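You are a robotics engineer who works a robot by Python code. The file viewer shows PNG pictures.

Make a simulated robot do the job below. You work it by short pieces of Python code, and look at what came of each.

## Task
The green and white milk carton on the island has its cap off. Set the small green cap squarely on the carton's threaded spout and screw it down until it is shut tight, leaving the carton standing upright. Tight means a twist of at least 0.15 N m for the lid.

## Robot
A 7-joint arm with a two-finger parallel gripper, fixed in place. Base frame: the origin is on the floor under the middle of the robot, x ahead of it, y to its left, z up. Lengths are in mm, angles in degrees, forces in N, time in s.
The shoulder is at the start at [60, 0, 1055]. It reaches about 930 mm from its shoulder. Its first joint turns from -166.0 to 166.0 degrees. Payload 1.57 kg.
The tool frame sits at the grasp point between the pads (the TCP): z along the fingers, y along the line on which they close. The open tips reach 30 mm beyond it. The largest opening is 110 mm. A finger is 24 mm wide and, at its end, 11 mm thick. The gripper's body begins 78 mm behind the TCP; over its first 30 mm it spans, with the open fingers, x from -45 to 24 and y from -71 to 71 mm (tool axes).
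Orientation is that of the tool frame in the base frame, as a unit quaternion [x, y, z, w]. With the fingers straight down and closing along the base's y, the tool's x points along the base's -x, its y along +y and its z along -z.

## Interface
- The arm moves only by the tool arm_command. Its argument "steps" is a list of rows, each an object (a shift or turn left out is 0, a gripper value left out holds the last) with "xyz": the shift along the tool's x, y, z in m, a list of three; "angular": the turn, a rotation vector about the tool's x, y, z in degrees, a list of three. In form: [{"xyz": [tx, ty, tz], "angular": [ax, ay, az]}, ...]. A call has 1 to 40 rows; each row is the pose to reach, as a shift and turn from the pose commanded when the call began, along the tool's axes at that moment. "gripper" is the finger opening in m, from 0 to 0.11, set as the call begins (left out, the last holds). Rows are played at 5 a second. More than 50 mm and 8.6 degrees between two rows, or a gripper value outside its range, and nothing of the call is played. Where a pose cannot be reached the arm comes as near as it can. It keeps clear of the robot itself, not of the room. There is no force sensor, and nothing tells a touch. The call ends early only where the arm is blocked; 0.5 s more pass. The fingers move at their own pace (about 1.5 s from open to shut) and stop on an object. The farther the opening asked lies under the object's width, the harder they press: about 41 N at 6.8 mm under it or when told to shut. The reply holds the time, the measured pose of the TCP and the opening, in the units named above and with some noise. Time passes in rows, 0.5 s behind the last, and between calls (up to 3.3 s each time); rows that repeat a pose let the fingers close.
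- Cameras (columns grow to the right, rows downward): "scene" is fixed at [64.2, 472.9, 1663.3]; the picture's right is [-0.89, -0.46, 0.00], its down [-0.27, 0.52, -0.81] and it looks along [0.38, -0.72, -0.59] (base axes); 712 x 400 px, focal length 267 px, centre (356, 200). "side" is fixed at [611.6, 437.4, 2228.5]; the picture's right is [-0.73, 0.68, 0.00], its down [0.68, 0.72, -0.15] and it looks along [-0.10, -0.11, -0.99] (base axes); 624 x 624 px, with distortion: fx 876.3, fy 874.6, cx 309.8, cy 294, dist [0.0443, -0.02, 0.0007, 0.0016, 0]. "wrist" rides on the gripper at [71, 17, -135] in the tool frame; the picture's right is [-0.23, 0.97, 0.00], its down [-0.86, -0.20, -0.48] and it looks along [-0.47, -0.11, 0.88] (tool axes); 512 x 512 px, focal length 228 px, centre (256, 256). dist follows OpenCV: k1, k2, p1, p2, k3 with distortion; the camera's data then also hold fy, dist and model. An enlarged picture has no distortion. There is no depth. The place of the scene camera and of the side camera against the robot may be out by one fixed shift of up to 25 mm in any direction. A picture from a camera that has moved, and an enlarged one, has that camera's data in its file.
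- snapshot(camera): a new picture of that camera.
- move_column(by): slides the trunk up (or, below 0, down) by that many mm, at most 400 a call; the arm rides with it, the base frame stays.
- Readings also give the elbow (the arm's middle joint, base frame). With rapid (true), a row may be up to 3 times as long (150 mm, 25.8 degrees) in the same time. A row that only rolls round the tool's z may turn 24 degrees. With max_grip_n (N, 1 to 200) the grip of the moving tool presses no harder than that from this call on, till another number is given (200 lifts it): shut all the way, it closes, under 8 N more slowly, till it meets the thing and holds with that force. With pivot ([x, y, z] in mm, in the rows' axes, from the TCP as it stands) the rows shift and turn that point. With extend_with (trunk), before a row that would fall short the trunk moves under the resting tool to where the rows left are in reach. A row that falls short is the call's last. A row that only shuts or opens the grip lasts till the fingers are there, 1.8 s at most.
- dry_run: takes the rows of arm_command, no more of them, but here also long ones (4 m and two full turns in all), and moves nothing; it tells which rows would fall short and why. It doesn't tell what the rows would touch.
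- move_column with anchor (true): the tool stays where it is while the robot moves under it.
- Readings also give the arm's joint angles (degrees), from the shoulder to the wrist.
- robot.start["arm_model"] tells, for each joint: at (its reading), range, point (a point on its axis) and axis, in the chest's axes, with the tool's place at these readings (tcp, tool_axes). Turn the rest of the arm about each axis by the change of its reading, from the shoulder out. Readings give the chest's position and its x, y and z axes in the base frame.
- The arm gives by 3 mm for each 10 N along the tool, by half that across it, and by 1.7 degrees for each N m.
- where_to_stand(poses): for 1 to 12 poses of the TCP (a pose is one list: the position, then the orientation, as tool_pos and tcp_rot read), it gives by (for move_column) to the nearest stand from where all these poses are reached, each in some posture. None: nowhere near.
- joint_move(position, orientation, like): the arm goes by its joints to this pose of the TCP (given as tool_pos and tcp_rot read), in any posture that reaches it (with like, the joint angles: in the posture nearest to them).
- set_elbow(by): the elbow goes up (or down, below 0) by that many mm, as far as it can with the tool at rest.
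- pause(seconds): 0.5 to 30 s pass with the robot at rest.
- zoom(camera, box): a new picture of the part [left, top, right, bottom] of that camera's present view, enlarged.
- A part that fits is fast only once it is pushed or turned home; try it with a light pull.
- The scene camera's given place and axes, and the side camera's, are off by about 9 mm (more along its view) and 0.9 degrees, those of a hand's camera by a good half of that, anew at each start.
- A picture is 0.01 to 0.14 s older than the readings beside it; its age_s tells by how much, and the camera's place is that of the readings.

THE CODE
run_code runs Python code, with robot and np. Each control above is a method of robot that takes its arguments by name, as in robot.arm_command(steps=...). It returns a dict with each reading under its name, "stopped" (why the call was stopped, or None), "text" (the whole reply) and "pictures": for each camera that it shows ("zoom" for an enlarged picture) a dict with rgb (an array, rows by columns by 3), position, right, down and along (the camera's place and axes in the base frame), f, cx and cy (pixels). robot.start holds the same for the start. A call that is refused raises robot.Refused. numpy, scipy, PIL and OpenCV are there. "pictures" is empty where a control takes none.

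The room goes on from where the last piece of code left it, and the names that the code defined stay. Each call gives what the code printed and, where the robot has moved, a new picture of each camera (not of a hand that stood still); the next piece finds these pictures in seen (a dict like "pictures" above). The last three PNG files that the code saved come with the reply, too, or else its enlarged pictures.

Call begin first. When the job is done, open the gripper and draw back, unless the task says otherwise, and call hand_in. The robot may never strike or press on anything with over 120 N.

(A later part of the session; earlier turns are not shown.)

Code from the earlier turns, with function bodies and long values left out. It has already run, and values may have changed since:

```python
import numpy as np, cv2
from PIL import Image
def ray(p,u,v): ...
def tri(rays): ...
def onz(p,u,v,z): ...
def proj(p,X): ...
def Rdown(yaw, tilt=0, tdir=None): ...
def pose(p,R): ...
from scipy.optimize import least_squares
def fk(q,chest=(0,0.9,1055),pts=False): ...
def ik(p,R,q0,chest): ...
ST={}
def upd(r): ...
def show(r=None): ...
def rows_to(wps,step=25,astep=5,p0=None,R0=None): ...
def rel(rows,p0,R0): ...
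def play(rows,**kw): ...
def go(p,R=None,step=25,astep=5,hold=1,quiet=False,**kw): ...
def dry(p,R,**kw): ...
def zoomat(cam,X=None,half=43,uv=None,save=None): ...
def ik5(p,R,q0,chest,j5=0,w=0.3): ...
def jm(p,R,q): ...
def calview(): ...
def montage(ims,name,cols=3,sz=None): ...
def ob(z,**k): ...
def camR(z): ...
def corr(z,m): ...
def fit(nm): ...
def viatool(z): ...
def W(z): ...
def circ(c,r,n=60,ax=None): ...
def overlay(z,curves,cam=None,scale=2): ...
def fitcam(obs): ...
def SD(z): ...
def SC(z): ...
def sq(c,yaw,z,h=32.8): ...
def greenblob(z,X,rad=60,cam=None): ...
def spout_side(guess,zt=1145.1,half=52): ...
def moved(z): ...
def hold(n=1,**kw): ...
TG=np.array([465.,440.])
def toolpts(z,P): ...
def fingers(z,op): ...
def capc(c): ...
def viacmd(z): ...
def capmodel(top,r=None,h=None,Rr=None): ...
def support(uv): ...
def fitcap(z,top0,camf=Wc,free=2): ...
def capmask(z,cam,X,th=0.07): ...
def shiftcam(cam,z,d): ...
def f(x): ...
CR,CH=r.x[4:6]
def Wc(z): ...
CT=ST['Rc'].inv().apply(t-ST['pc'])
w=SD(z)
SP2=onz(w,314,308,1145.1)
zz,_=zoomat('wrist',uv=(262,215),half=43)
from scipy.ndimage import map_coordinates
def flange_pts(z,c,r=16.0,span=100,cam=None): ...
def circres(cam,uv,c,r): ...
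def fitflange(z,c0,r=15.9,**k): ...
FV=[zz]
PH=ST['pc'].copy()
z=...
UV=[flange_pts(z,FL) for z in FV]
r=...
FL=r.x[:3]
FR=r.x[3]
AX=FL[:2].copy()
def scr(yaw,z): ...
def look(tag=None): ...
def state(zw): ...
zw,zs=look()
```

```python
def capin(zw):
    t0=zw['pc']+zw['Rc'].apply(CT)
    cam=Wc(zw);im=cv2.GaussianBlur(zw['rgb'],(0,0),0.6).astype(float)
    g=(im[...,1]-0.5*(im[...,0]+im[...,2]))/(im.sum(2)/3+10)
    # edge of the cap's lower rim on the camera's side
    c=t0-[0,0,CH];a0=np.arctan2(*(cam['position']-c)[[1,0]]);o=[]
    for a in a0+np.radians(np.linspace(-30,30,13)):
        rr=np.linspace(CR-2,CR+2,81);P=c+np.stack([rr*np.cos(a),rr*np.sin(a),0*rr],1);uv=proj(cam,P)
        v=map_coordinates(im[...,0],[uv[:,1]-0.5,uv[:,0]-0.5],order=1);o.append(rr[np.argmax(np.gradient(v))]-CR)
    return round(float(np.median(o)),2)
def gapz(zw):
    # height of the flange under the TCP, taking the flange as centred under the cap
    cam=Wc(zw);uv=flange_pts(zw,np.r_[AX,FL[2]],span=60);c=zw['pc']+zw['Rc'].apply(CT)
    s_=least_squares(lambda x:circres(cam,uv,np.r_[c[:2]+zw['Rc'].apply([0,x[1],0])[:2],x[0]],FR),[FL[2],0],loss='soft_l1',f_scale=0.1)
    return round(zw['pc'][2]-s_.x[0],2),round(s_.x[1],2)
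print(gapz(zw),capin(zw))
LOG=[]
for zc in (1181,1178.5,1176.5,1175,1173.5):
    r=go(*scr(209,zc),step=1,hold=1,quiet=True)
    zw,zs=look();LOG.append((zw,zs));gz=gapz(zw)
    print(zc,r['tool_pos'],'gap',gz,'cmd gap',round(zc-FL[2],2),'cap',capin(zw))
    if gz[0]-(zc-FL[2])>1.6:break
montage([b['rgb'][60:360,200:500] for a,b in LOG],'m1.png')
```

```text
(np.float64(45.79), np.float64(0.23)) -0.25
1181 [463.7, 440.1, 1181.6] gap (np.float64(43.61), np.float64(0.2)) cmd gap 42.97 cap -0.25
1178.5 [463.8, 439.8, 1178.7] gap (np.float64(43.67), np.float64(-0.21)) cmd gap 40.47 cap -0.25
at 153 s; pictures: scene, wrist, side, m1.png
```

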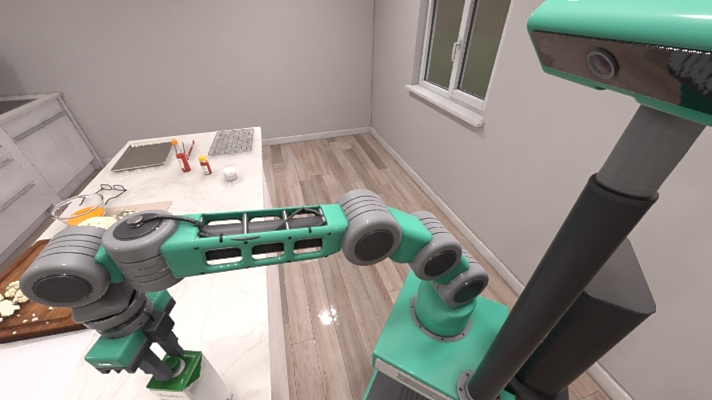

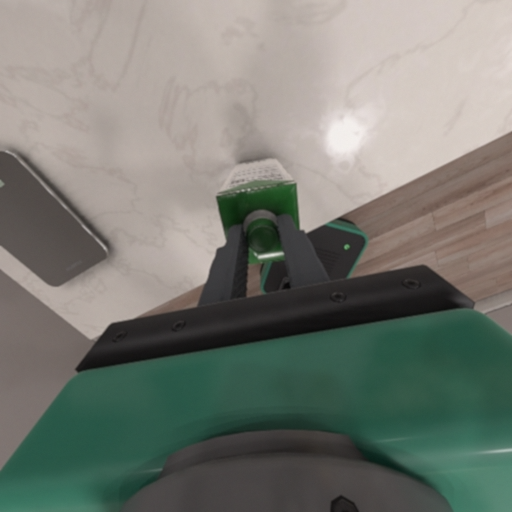

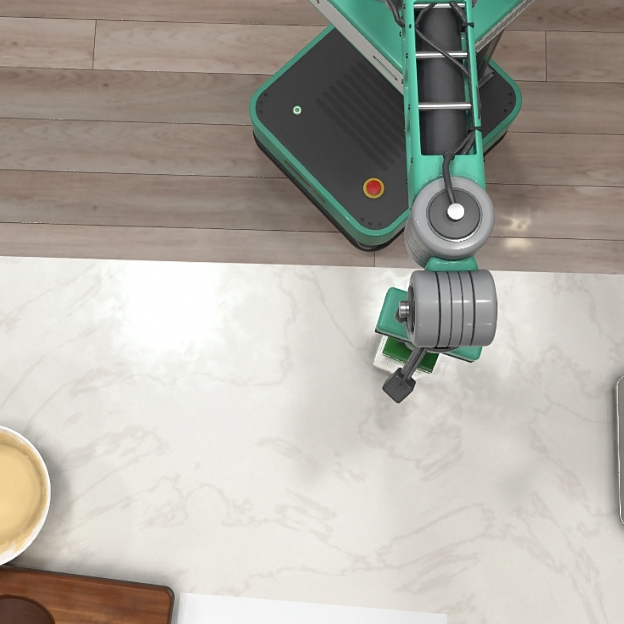

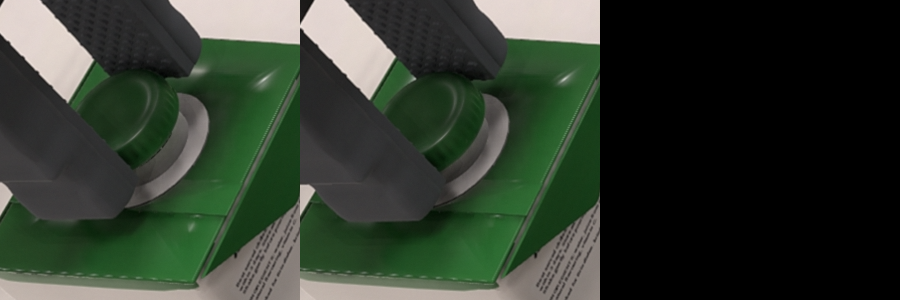

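```python
def edgepts(z,cam,c,r,angs,sign,w=2.5,ch=0,th=0.6):
    im=cv2.GaussianBlur(z['rgb'],(0,0),0.6).astype(float)[...,ch];out=[]
    for a in angs:
        rr=np.linspace(r-w,r+w,101);P=c+np.stack([rr*np.cos(a),rr*np.sin(a),0*rr],1);uv=proj(cam,P)
        g=sign*np.gradient(map_coordinates(im,[uv[:,1]-0.5,uv[:,0]-0.5],order=1));k=np.argmax(g)
        if g[k]>th and 3<k<97: out.append(uv[k])
    return np.array(out)
def rel3(zw,zs,guess=None,dbg=False,sa=(-45,50)):
    cs=SC(zs);a0=np.arctan2(*(cs['position']-FL)[[1,0]]);angs=a0+np.radians(np.linspace(sa[0],sa[1],31))
    fl=FL.copy()+SCOFF
    for it in range(2):
        uf=edgepts(zs,cs,fl,FR,angs,-1,w=2.5 if it==0 else 1.2)
        s_=least_squares(lambda x:circres(cs,uf,np.r_[x,FL[2]],FR),fl[:2],loss='soft_l1',f_scale=0.1);fl=np.r_[s_.x,FL[2]]
    cw=Wc(zw);uw=flange_pts(zw,FL,span=60);cb=zw['pc']+zw['Rc'].apply(CT)-[0,0,CH]
    d=cb-FL if guess is None else np.array(guess,float)
    for it in range(2):
        uc=edgepts(zs,cs,fl+d,CR,angs,1,w=2.5 if it==0 else 1.2,th=0.3)
        s_=least_squares(lambda d:np.r_[circres(cs,uc,fl+d,CR-0.25),circres(cw,uw,cb-d,FR)],d,loss='soft_l1',f_scale=0.1);d=s_.x
    if dbg:
        im=overlay(zs,[circ(fl,FR),circ(fl+d,CR-.25)],cam=cs,scale=3)
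        for u,v in np.r_[uf,uc]: cv2.circle(im,(int(u*3),int(v*3)),2,(255,255,0),-1)
        return np.round(d,2),np.round(fl-FL,2),im[300:900,750:1350]
    return np.round(d,2),np.round(fl-FL,2)
SCOFF=np.zeros(3)
ims=[]
for zw,zs in LOG:
    d,f_,im=rel3(zw,zs,dbg=True);print(d,f_,'cmd',zw['pc'][2]-32.4-FL[2]);ims.append(im)
montage(ims,'m1.png',cols=2)
```

```text
[ 0.38  0.39 13.02] [-0.87  1.32  0.  ] cmd 10.565405869513143
[ 0.05 -0.21 11.09] [-0.88  1.43  0.  ] cmd 8.065405869513143
at 153 s; pictures: m1.png
```

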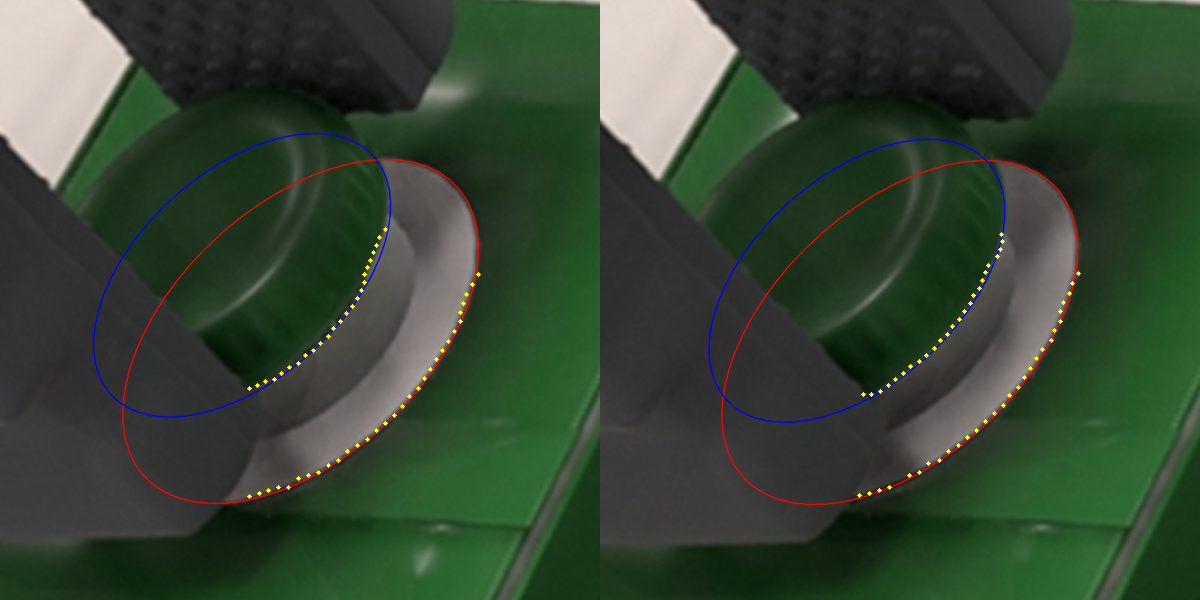

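```python
SCOFF=np.array([-0.88,1.4,0]);dlast=np.array([0.05,-0.2,11.1]);zl=1178.5
ims=[]
for zc in (1176.5,1175,1173.5,1172,1170.5,1169):
    r=go(*scr(209,zc),step=0.75,hold=1,quiet=True)
    zw,zs=look();LOG.append((zw,zs))
    d,f_,im=rel3(zw,zs,guess=dlast-[0,0,(zl-zc)*0.6],dbg=True);ims.append(im);dlast=d;zl=zc
    lag=d[2]-(zc-32.4-1135.3)
    print(zc,r['tool_pos'],'d',d,'fl',f_,'lag',round(lag,2),'cap',capin(zw))
    if lag>1.5:break
montage(ims,'m1.png',sz=400)
```

```text
1176.5 [464.5, 439.6, 1176.4] d [ 0.23 -0.23  8.77] fl [-0.91  1.44  0.  ] lag -0.03 cap -0.35
1175 [464.4, 441.1, 1175.5] d [0.41 0.18 7.27] fl [-0.9   1.44  0.  ] lag -0.03 cap -0.4
1173.5 [464.1, 439.8, 1173.1] d [-0.08  0.11  5.47] fl [-0.44  1.45  0.  ] lag -0.33 cap -0.3
1172 [464.8, 440.2, 1173.0] d [-0.08  0.08  5.25] fl [ 0.94 -0.01  0.  ] lag 0.95 cap -0.3
1170.5 [464.3, 440.7, 1172.9] d [-1.   -0.15  2.08] fl [-0.09  0.79  0.  ] lag -0.72 cap -0.3
1169 [463.6, 439.9, 1172.1] d [-1.   -0.16  2.01] fl [-0.38  1.33  0.  ] lag 0.71 cap -0.3
at 158 s; pictures: scene, wrist, side, m1.png
```

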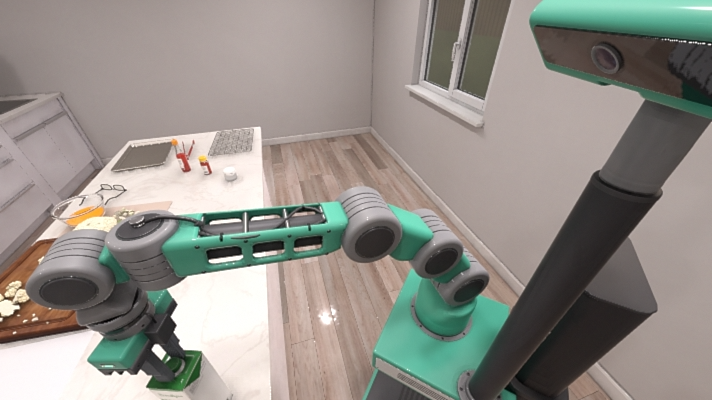

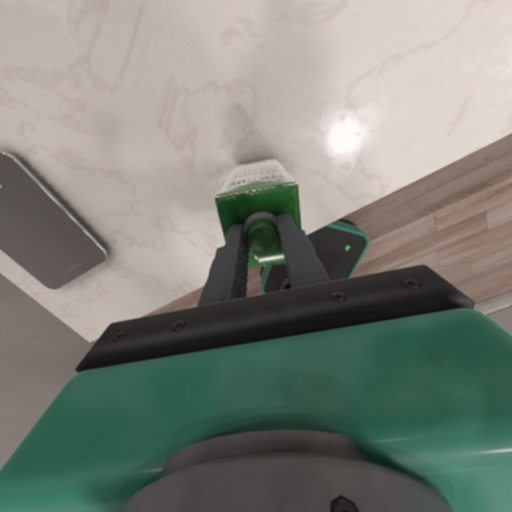

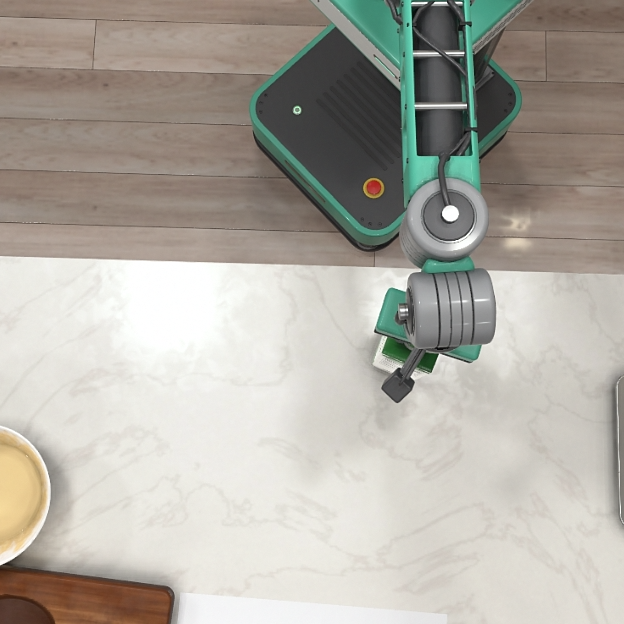

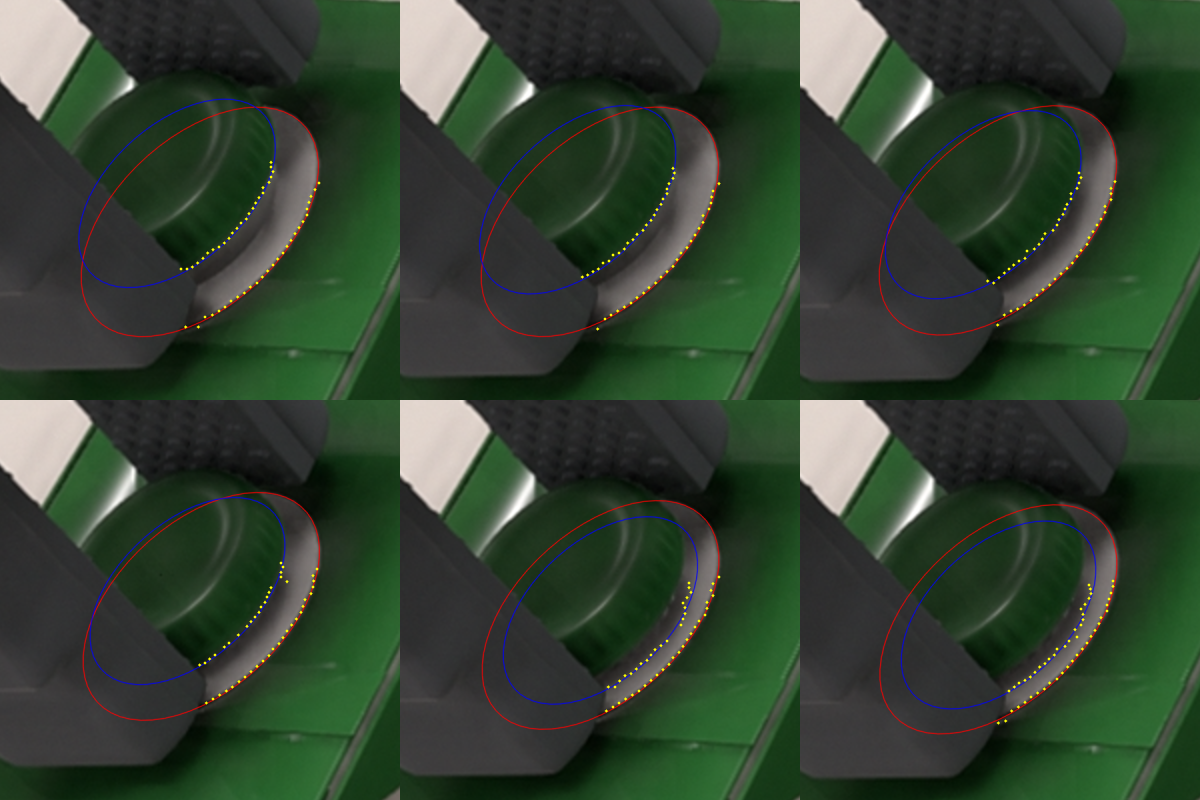

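```python
def carton_yaw(zw2,y0,c=None):
    # top-face edges in a wrist zoom -> carton's yaw relative to the commanded tool pose
    cam=Wc(zw2);im=cv2.GaussianBlur(zw2['rgb'],(0,0),0.6).astype(float)
    g=(im[...,1]-0.5*(im[...,0]+im[...,2]))/(im.sum(2)/3+10);m=cv2.morphologyEx((g>0.15).astype(np.uint8),cv2.MORPH_OPEN,np.ones((3,3),np.uint8))
    return m
def sidelook():
    z,_=zoomat('side',uv=(405,350),half=52);return z
SREF=sidelook()
def side_rot(z,ref=None):
    ref=ref or SREF
    sift=cv2.SIFT_create(contrastThreshold=0.02)
    a=cv2.cvtColor(ref['rgb'],cv2.COLOR_RGB2GRAY);b=cv2.cvtColor(z['rgb'],cv2.COLOR_RGB2GRAY)
    return a,b
def turn(y0,y1,z0,z1,astep=4,hold=1,**kw):
    n=int(np.ceil(abs(y1-y0)/astep));rows=[scr(y0+(y1-y0)*i/n,z0+(z1-z0)*i/n) for i in range(1,n+1)]
    return play(rows+[rows[-1]]*hold,**kw)
def report(tag):
    r=ST['r'];zw,zs=look();zd=sidelook();LOG.append((zw,zs,zd))
    e=np.degrees((ST['R']*ST['Rc'].inv()).as_rotvec())
    print(tag,'pos',r['tool_pos'],'zcmd',round(ST['pc'][2],1),'rot',np.round(e,2),'j7',r['joint angles'][6],'op',r['opening'],'gap',[float(v) for v in gapz(zw)],'cap',capin(zw),r['stopped'])
    return zw,zs,zd
L=[report(209)]
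yw=209
for y1,zc in((179,1168.8),(149,1168.6)):
    turn(yw,y1,ST['pc'][2],zc);yw=y1;L.append(report(yw))
montage([cv2.resize(l[0]['rgb'],(400,400)) for l in L]+[l[1]['rgb'][:,156:556] for l in L]+[cv2.resize(l[2]['rgb'],(400,400)) for l in L],'m1.png',cols=len(L))
```

```text
209 pos [463.6, 439.9, 1172.1] zcmd 1169.0 rot [ 0.06 -0.22 -0.4 ] j7 -158.0 op 26.1 gap [37.65, 0.11] cap -0.3 None
179 pos [466.6, 440.0, 1173.1] zcmd 1168.8 rot [ 0.23 -0.12 -0.15] j7 -134.8 op 26.1 gap [36.88, 0.23] cap -0.25 None
149 pos [466.1, 439.7, 1172.7] zcmd 1168.6 rot [ 0.29 -0.67  0.26] j7 -113.8 op 26.2 gap [36.66, 0.33] cap -0.25 None
at 163 s; pictures: scene, wrist, side, m1.png
```

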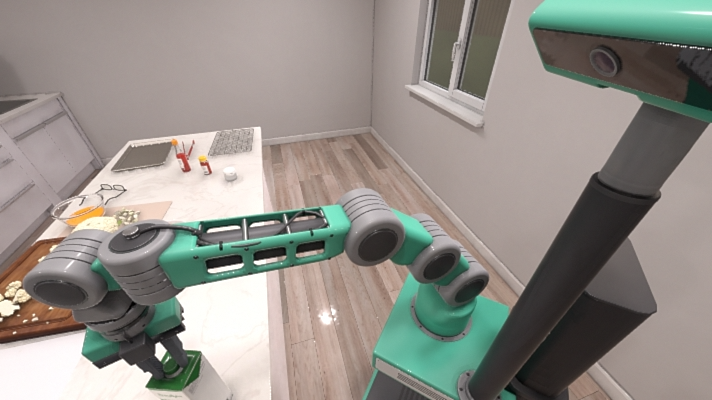

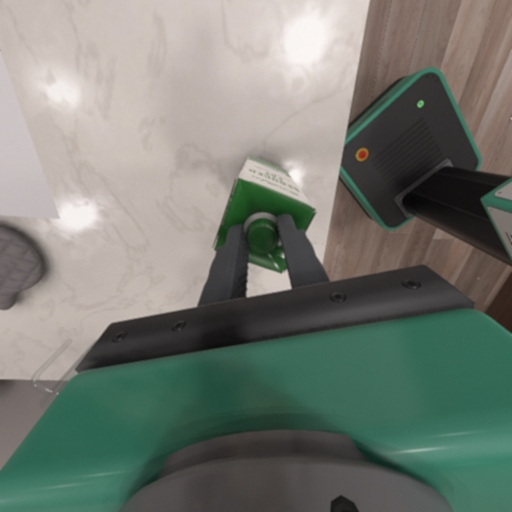

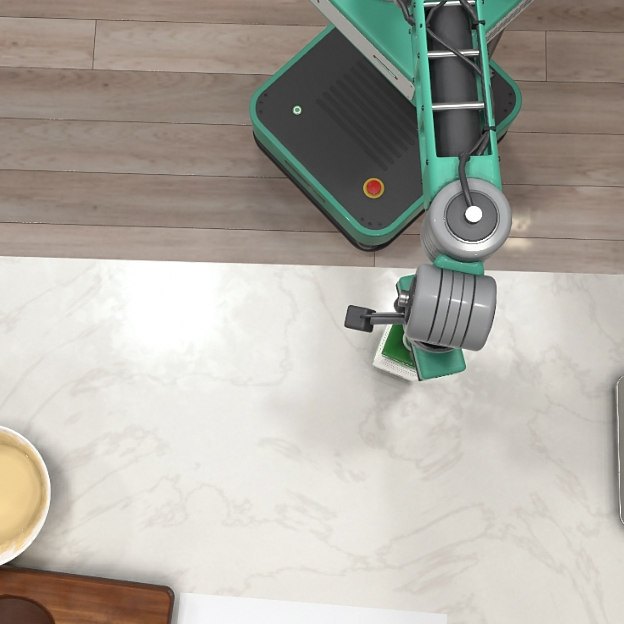

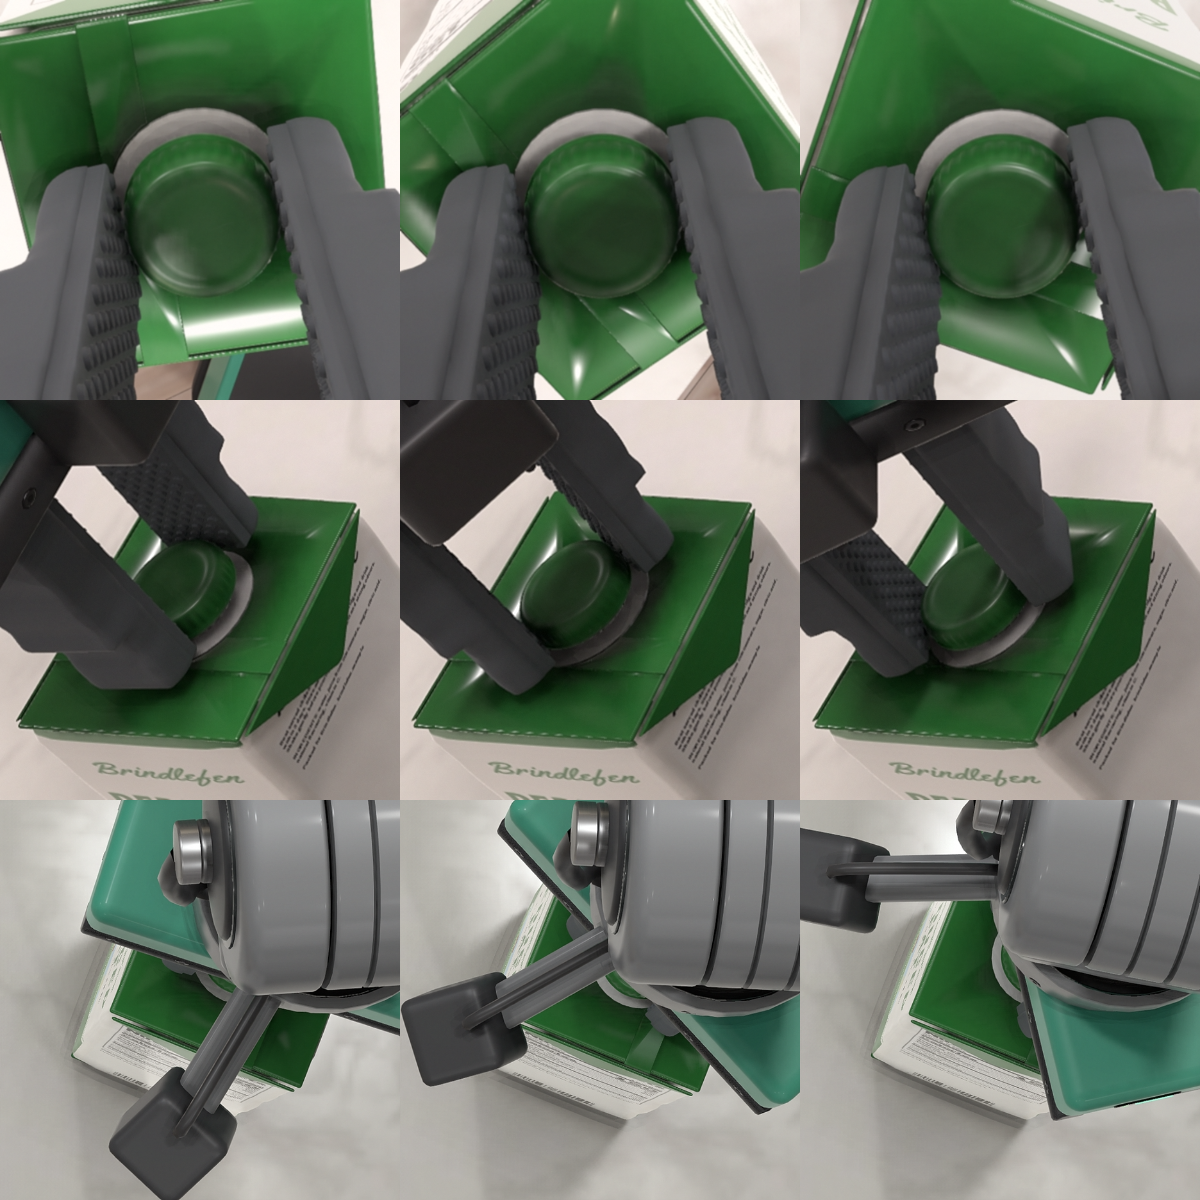

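```python
def mont(L): montage([cv2.resize(l[0]['rgb'],(400,400)) for l in L]+[l[1]['rgb'][:,156:556] for l in L]+[cv2.resize(l[2]['rgb'],(400,400)) for l in L],'m1.png',cols=len(L))
L=[]
for y1,zc in((119,1168.5),(89,1168.3),(59,1168.1),(29,1167.9)):
    turn(yw,y1,ST['pc'][2],zc);yw=y1;L.append(report(yw));print('   ',ST['q'],ST['r']['chest position'])
mont(L)
```

```text
119 pos [464.5, 438.8, 1171.3] zcmd 1168.5 rot [ 0.46 -0.8  -0.02] j7 -93.8 op 26.2 gap [36.66, 0.3] cap -0.15 None
    [-50.5  40.9  -1.4  50.1  25.3  89.5 -93.8] [-0.5, 0.7, 1160.1]
89 pos [464.7, 439.0, 1172.8] zcmd 1168.3 rot [ 0.4  -0.73  0.03] j7 -63.5 op 26.1 gap [36.61, 0.19] cap -0.15 None
    [-50.6  43.9  -8.2  54.3  24.9  89.3 -63.5] [-0.5, 0.8, 1160.0]
59 pos [463.9, 438.4, 1173.0] zcmd 1168.1 rot [ 0.3  -0.75  0.08] j7 -31.2 op 26.2 gap [35.91, 0.1] cap -0.25 None
    [-50.4  45.  -11.5  56.9  22.6  88.9 -31.2] [-0.4, 0.6, 1160.1]
29 pos [462.3, 437.8, 1170.9] zcmd 1167.9 rot [ 0.12 -0.92 -0.04] j7 -2.3 op 26.1 gap [35.29, 0.09] cap -0.35 None
    [-50.7  45.2 -12.3  57.8  24.   88.6  -2.3] [-0.7, 0.6, 1160.1]
at 171 s; pictures: scene, wrist, side, m1.png
```

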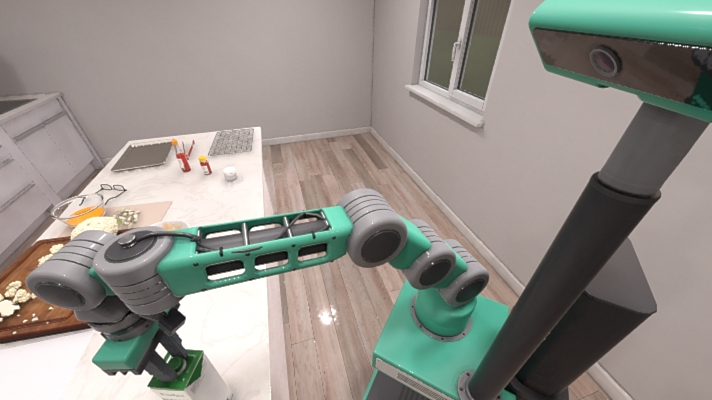

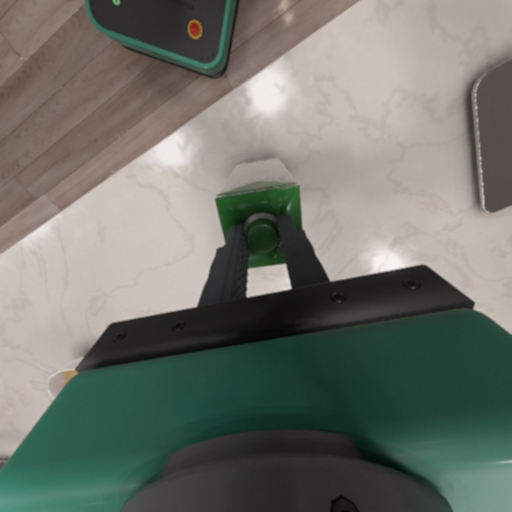

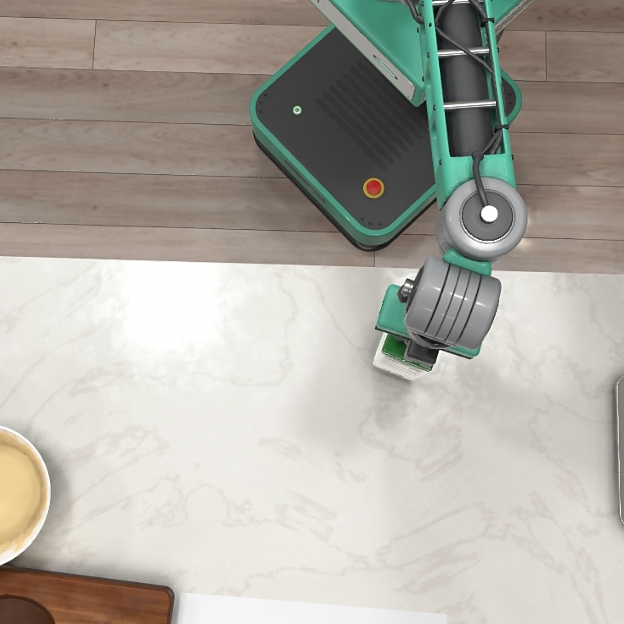

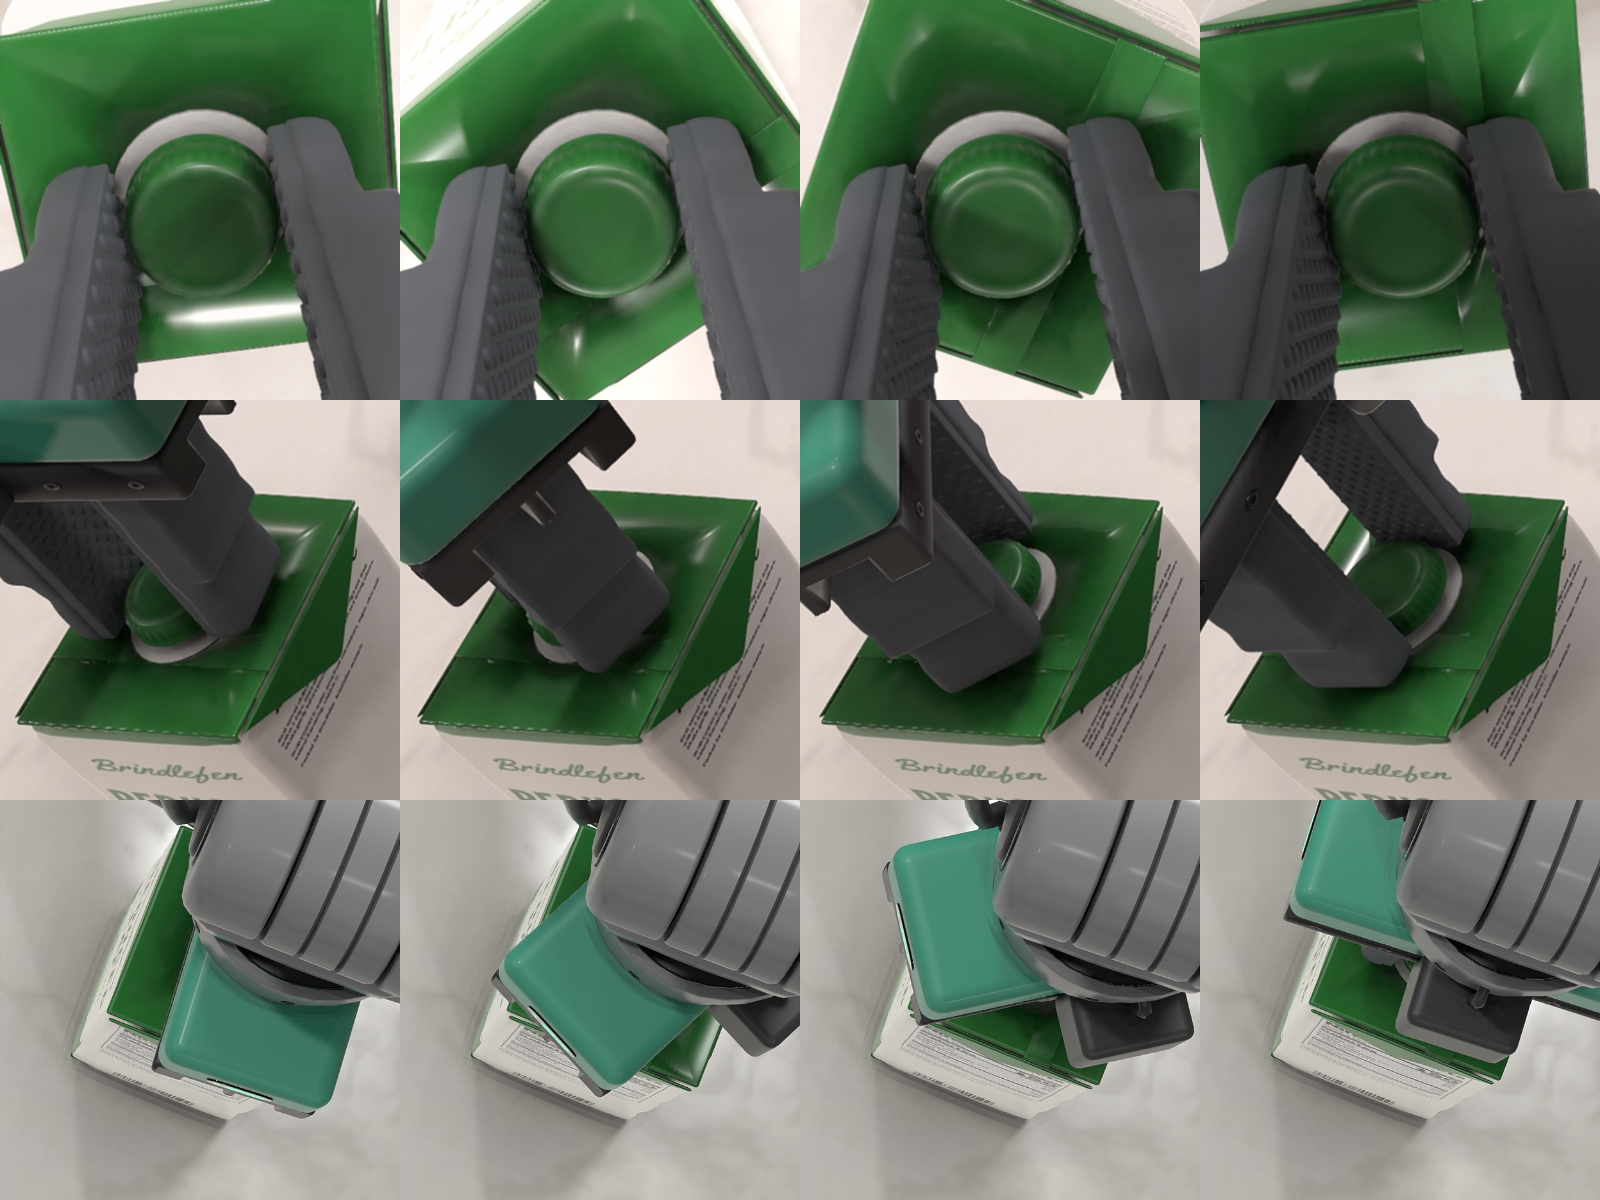

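```python
def track(z,ref,c,h=26,s_=40):
    a=cv2.cvtColor(ref['rgb'],cv2.COLOR_RGB2GRAY);b=cv2.cvtColor(z['rgb'],cv2.COLOR_RGB2GRAY)
    u,v=c;T=a[v-h:v+h,u-h:u+h];I=b[v-h-s_:v+h+s_,u-h-s_:u+h+s_]
    m=cv2.matchTemplate(I,T,cv2.TM_CCOEFF_NORMED);_,mx,_,(x,y)=cv2.minMaxLoc(m)
    if 0<x<m.shape[1]-1 and 0<y<m.shape[0]-1:
        dx=(m[y,x-1]-m[y,x+1])/(2*(m[y,x-1]-2*mx+m[y,x+1]));dy=(m[y-1,x]-m[y+1,x])/(2*(m[y-1,x]-2*mx+m[y+1,x]))
    else: dx=dy=0
    return np.round([x+dx-s_,y+dy-s_,mx],2)
SR=L[-1][2]
def foot(zd): return track(zd,SR,(116,398),h=18),track(zd,SR,(300,462),h=22)
print(foot(SREF))
L=[]
for y1 in (9,-11,-31,-51,-71,-91):
    turn(yw,y1,ST['pc'][2],ST['pc'][2]-0.2);yw=y1;L.append(report(yw));f_=foot(L[-1][2]);print('   foot',f_)
    if np.linalg.norm(f_[0][:2])>4 and f_[0][2]>0.6: break
mont(L[-4:])
```

```text
(array([0.52, 1.33, 0.96]), array([  3.17, -15.1 ,   0.59]))
9 pos [462.5, 437.8, 1170.7] zcmd 1167.7 rot [ 0.04 -0.57 -0.05] j7 19.7 op 26.2 gap [34.89, 0.03] cap -0.4 None
   foot (array([ 0.17, -0.04,  0.99]), array([ 0.05, -0.09,  0.99]))
-11 pos [463.5, 439.6, 1171.5] zcmd 1167.5 rot [ 0.08 -0.35 -0.14] j7 39.3 op 26.1 gap [34.27, 0.05] cap -0.4 None
   foot (array([-0.18, -0.09,  0.99]), array([-0.64,  0.19,  0.96]))
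-31 pos [463.3, 439.6, 1171.3] zcmd 1167.3 rot [ 0.08 -0.14 -0.1 ] j7 56.1 op 26.1 gap [33.81, 0.11] cap -0.45 None
   foot (array([-1.54, -1.27,  0.98]), array([-2.5 ,  0.32,  0.96]))
-51 pos [464.7, 437.3, 1170.9] zcmd 1167.1 rot [ 0.1  -0.05 -0.03] j7 76.7 op 26.1 gap [33.34, 0.18] cap -0.55 None
   foot (array([-21.93, -21.86,   0.92]), array([ 5.16, 19.05,  0.86]))
at 177 s; pictures: scene, wrist, side, m1.png
```

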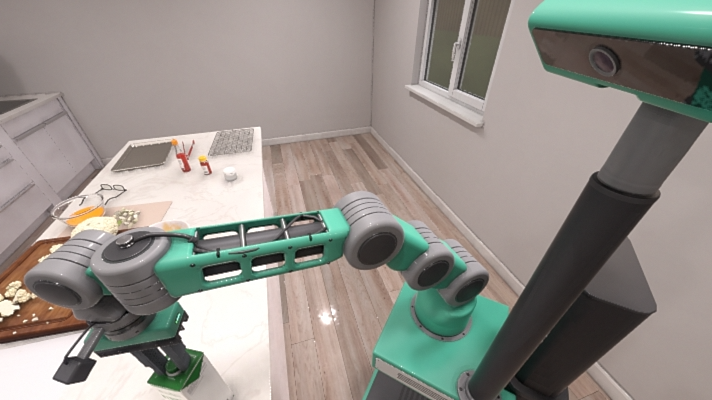

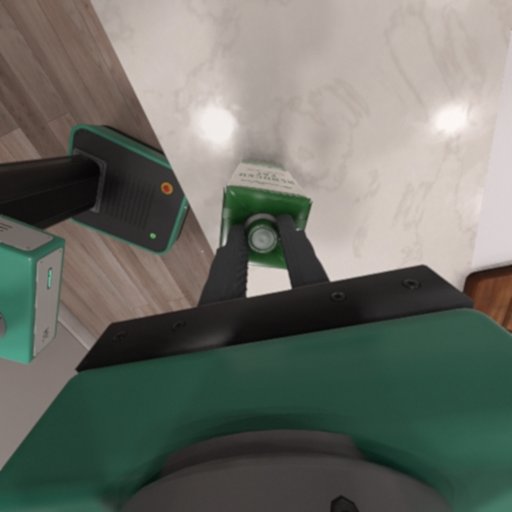

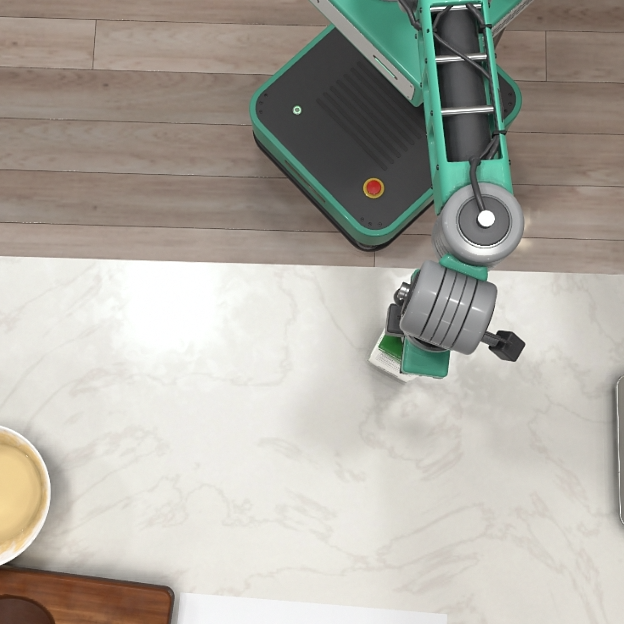

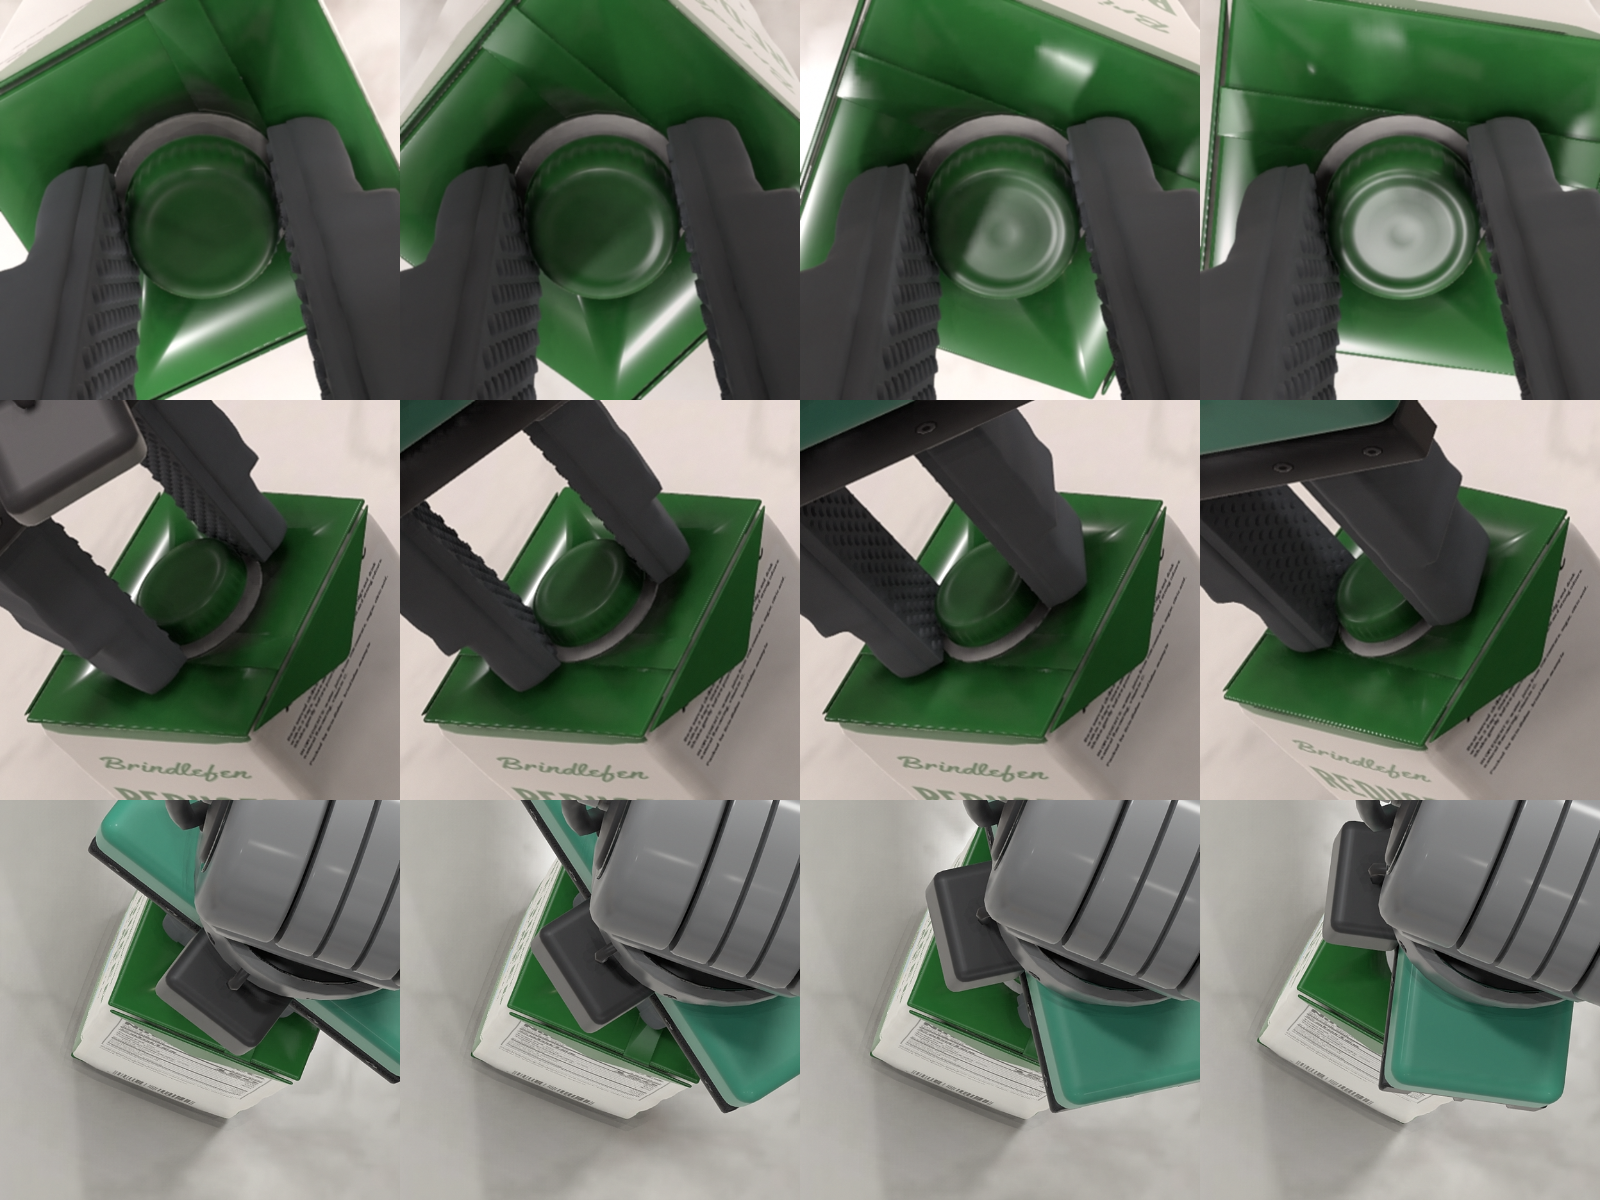

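```python
def edge_yaw(z,cam,y0,k,c=None,h=32.8,zt=1134.3,w=4,span=24):
    # direction of the top face's edge k (normal at y0+90k), green inside
    c=AX if c is None else c
    im=cv2.GaussianBlur(z['rgb'],(0,0),0.6).astype(float)[...,0]
    for it in range(2):
        a=np.radians(y0+90*k);n=np.array([np.cos(a),np.sin(a)]);t=np.array([-n[1],n[0]]);pts=[]
        for s_ in np.linspace(-span,span,41):
            rr=np.linspace(h-w,h+w,161);P=np.c_[c+np.outer(rr,n)+s_*t,np.full(161,zt)];uv=proj(cam,P)
            if uv.min()<2 or uv.max()>510: continue
            g=np.gradient(map_coordinates(im,[uv[:,1]-0.5,uv[:,0]-0.5],order=1));j=np.argmax(g)
            if g[j]>1.5 and 3<j<157: pts.append((s_,rr[j]))
        pts=np.array(pts)
        r=least_squares(lambda x:x[0]+x[1]*pts[:,0]-pts[:,1],[h,0],loss='soft_l1',f_scale=0.05)
        y0=y0-np.degrees(np.arctan(r.x[1]));h=r.x[0];w=2
    return y0,np.sqrt(np.median(r.fun**2)),len(pts)
def cyaw(y0):
    z,_=zoomat('wrist',uv=(262,222),half=55);return edge_yaw(z,Wc(z),y0,1),z
(cy,e,n),z=cyaw(17);print('carton yaw',cy,e,n,'cap vs carton',yw-cy)
r=go(*scr(yw,1163.5),step=0.8,hold=2);L=[report(yw)]
r=go(*scr(yw,1161.5),step=0.8,hold=2);L.append(report(yw))
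(cy,e,n),z=cyaw(cy);print('carton yaw',cy,e,n,'cap vs carton',yw-cy)
for y1 in (-55,-59):
    turn(yw,y1,1161.5,1161.5,astep=1,hold=2);yw=y1;L.append(report(yw))
    (cy,e,n),z=cyaw(cy);print('   carton yaw',round(cy,2),round(e,2),n,'cap vs carton',round(yw-cy,2))
mont(L)
```

```text
carton yaw 17.47641839997619 0.053790214488188326 41 cap vs carton -68.47641839997618
t 178.0 pos [463.5, 438.2, 1170.6] err [-0.1 -2.1  7.1] roterr [ 0.1  -0.05 -0.18] open 26.2 q [-50.8, 46.7, -12.6, 55.8, 27.2, 89.9, 74.8] chest 1160.5 stopped None
-51 pos [463.5, 438.2, 1170.6] zcmd 1163.5 rot [ 0.1  -0.05 -0.18] j7 74.8 op 26.2 gap [33.03, 0.16] cap -0.55 None
t 179.1 pos [463.5, 438.1, 1170.6] err [-0.1 -2.2  9.1] roterr [ 0.32 -0.4  -0.18] open 26.2 q [-51.1, 46.8, -12.4, 55.5, 29.7, 89.7, 72.6] chest 1160.5 stopped None
-51 pos [463.5, 438.1, 1170.6] zcmd 1161.5 rot [ 0.32 -0.4  -0.18] j7 72.6 op 26.2 gap [26.81, -2.48] cap -0.6 None
carton yaw 17.805963973776144 0.0673421235458278 41 cap vs carton -68.80596397377614
-55 pos [464.0, 436.2, 1169.6] zcmd 1161.5 rot [ 0.56 -0.42  0.23] j7 72.9 op 26.2 gap [27.24, -2.52] cap -0.7 None
   carton yaw 16.56 0.07 41 cap vs carton -71.56
-59 pos [463.1, 436.9, 1170.8] zcmd 1161.5 rot [ 0.44 -0.38 -0.08] j7 76.9 op 26.2 gap [27.11, -2.45] cap -0.75 None
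   carton yaw 13.05 0.06 41 cap vs carton -72.05
at 182 s; pictures: scene, wrist, side, m1.png
```

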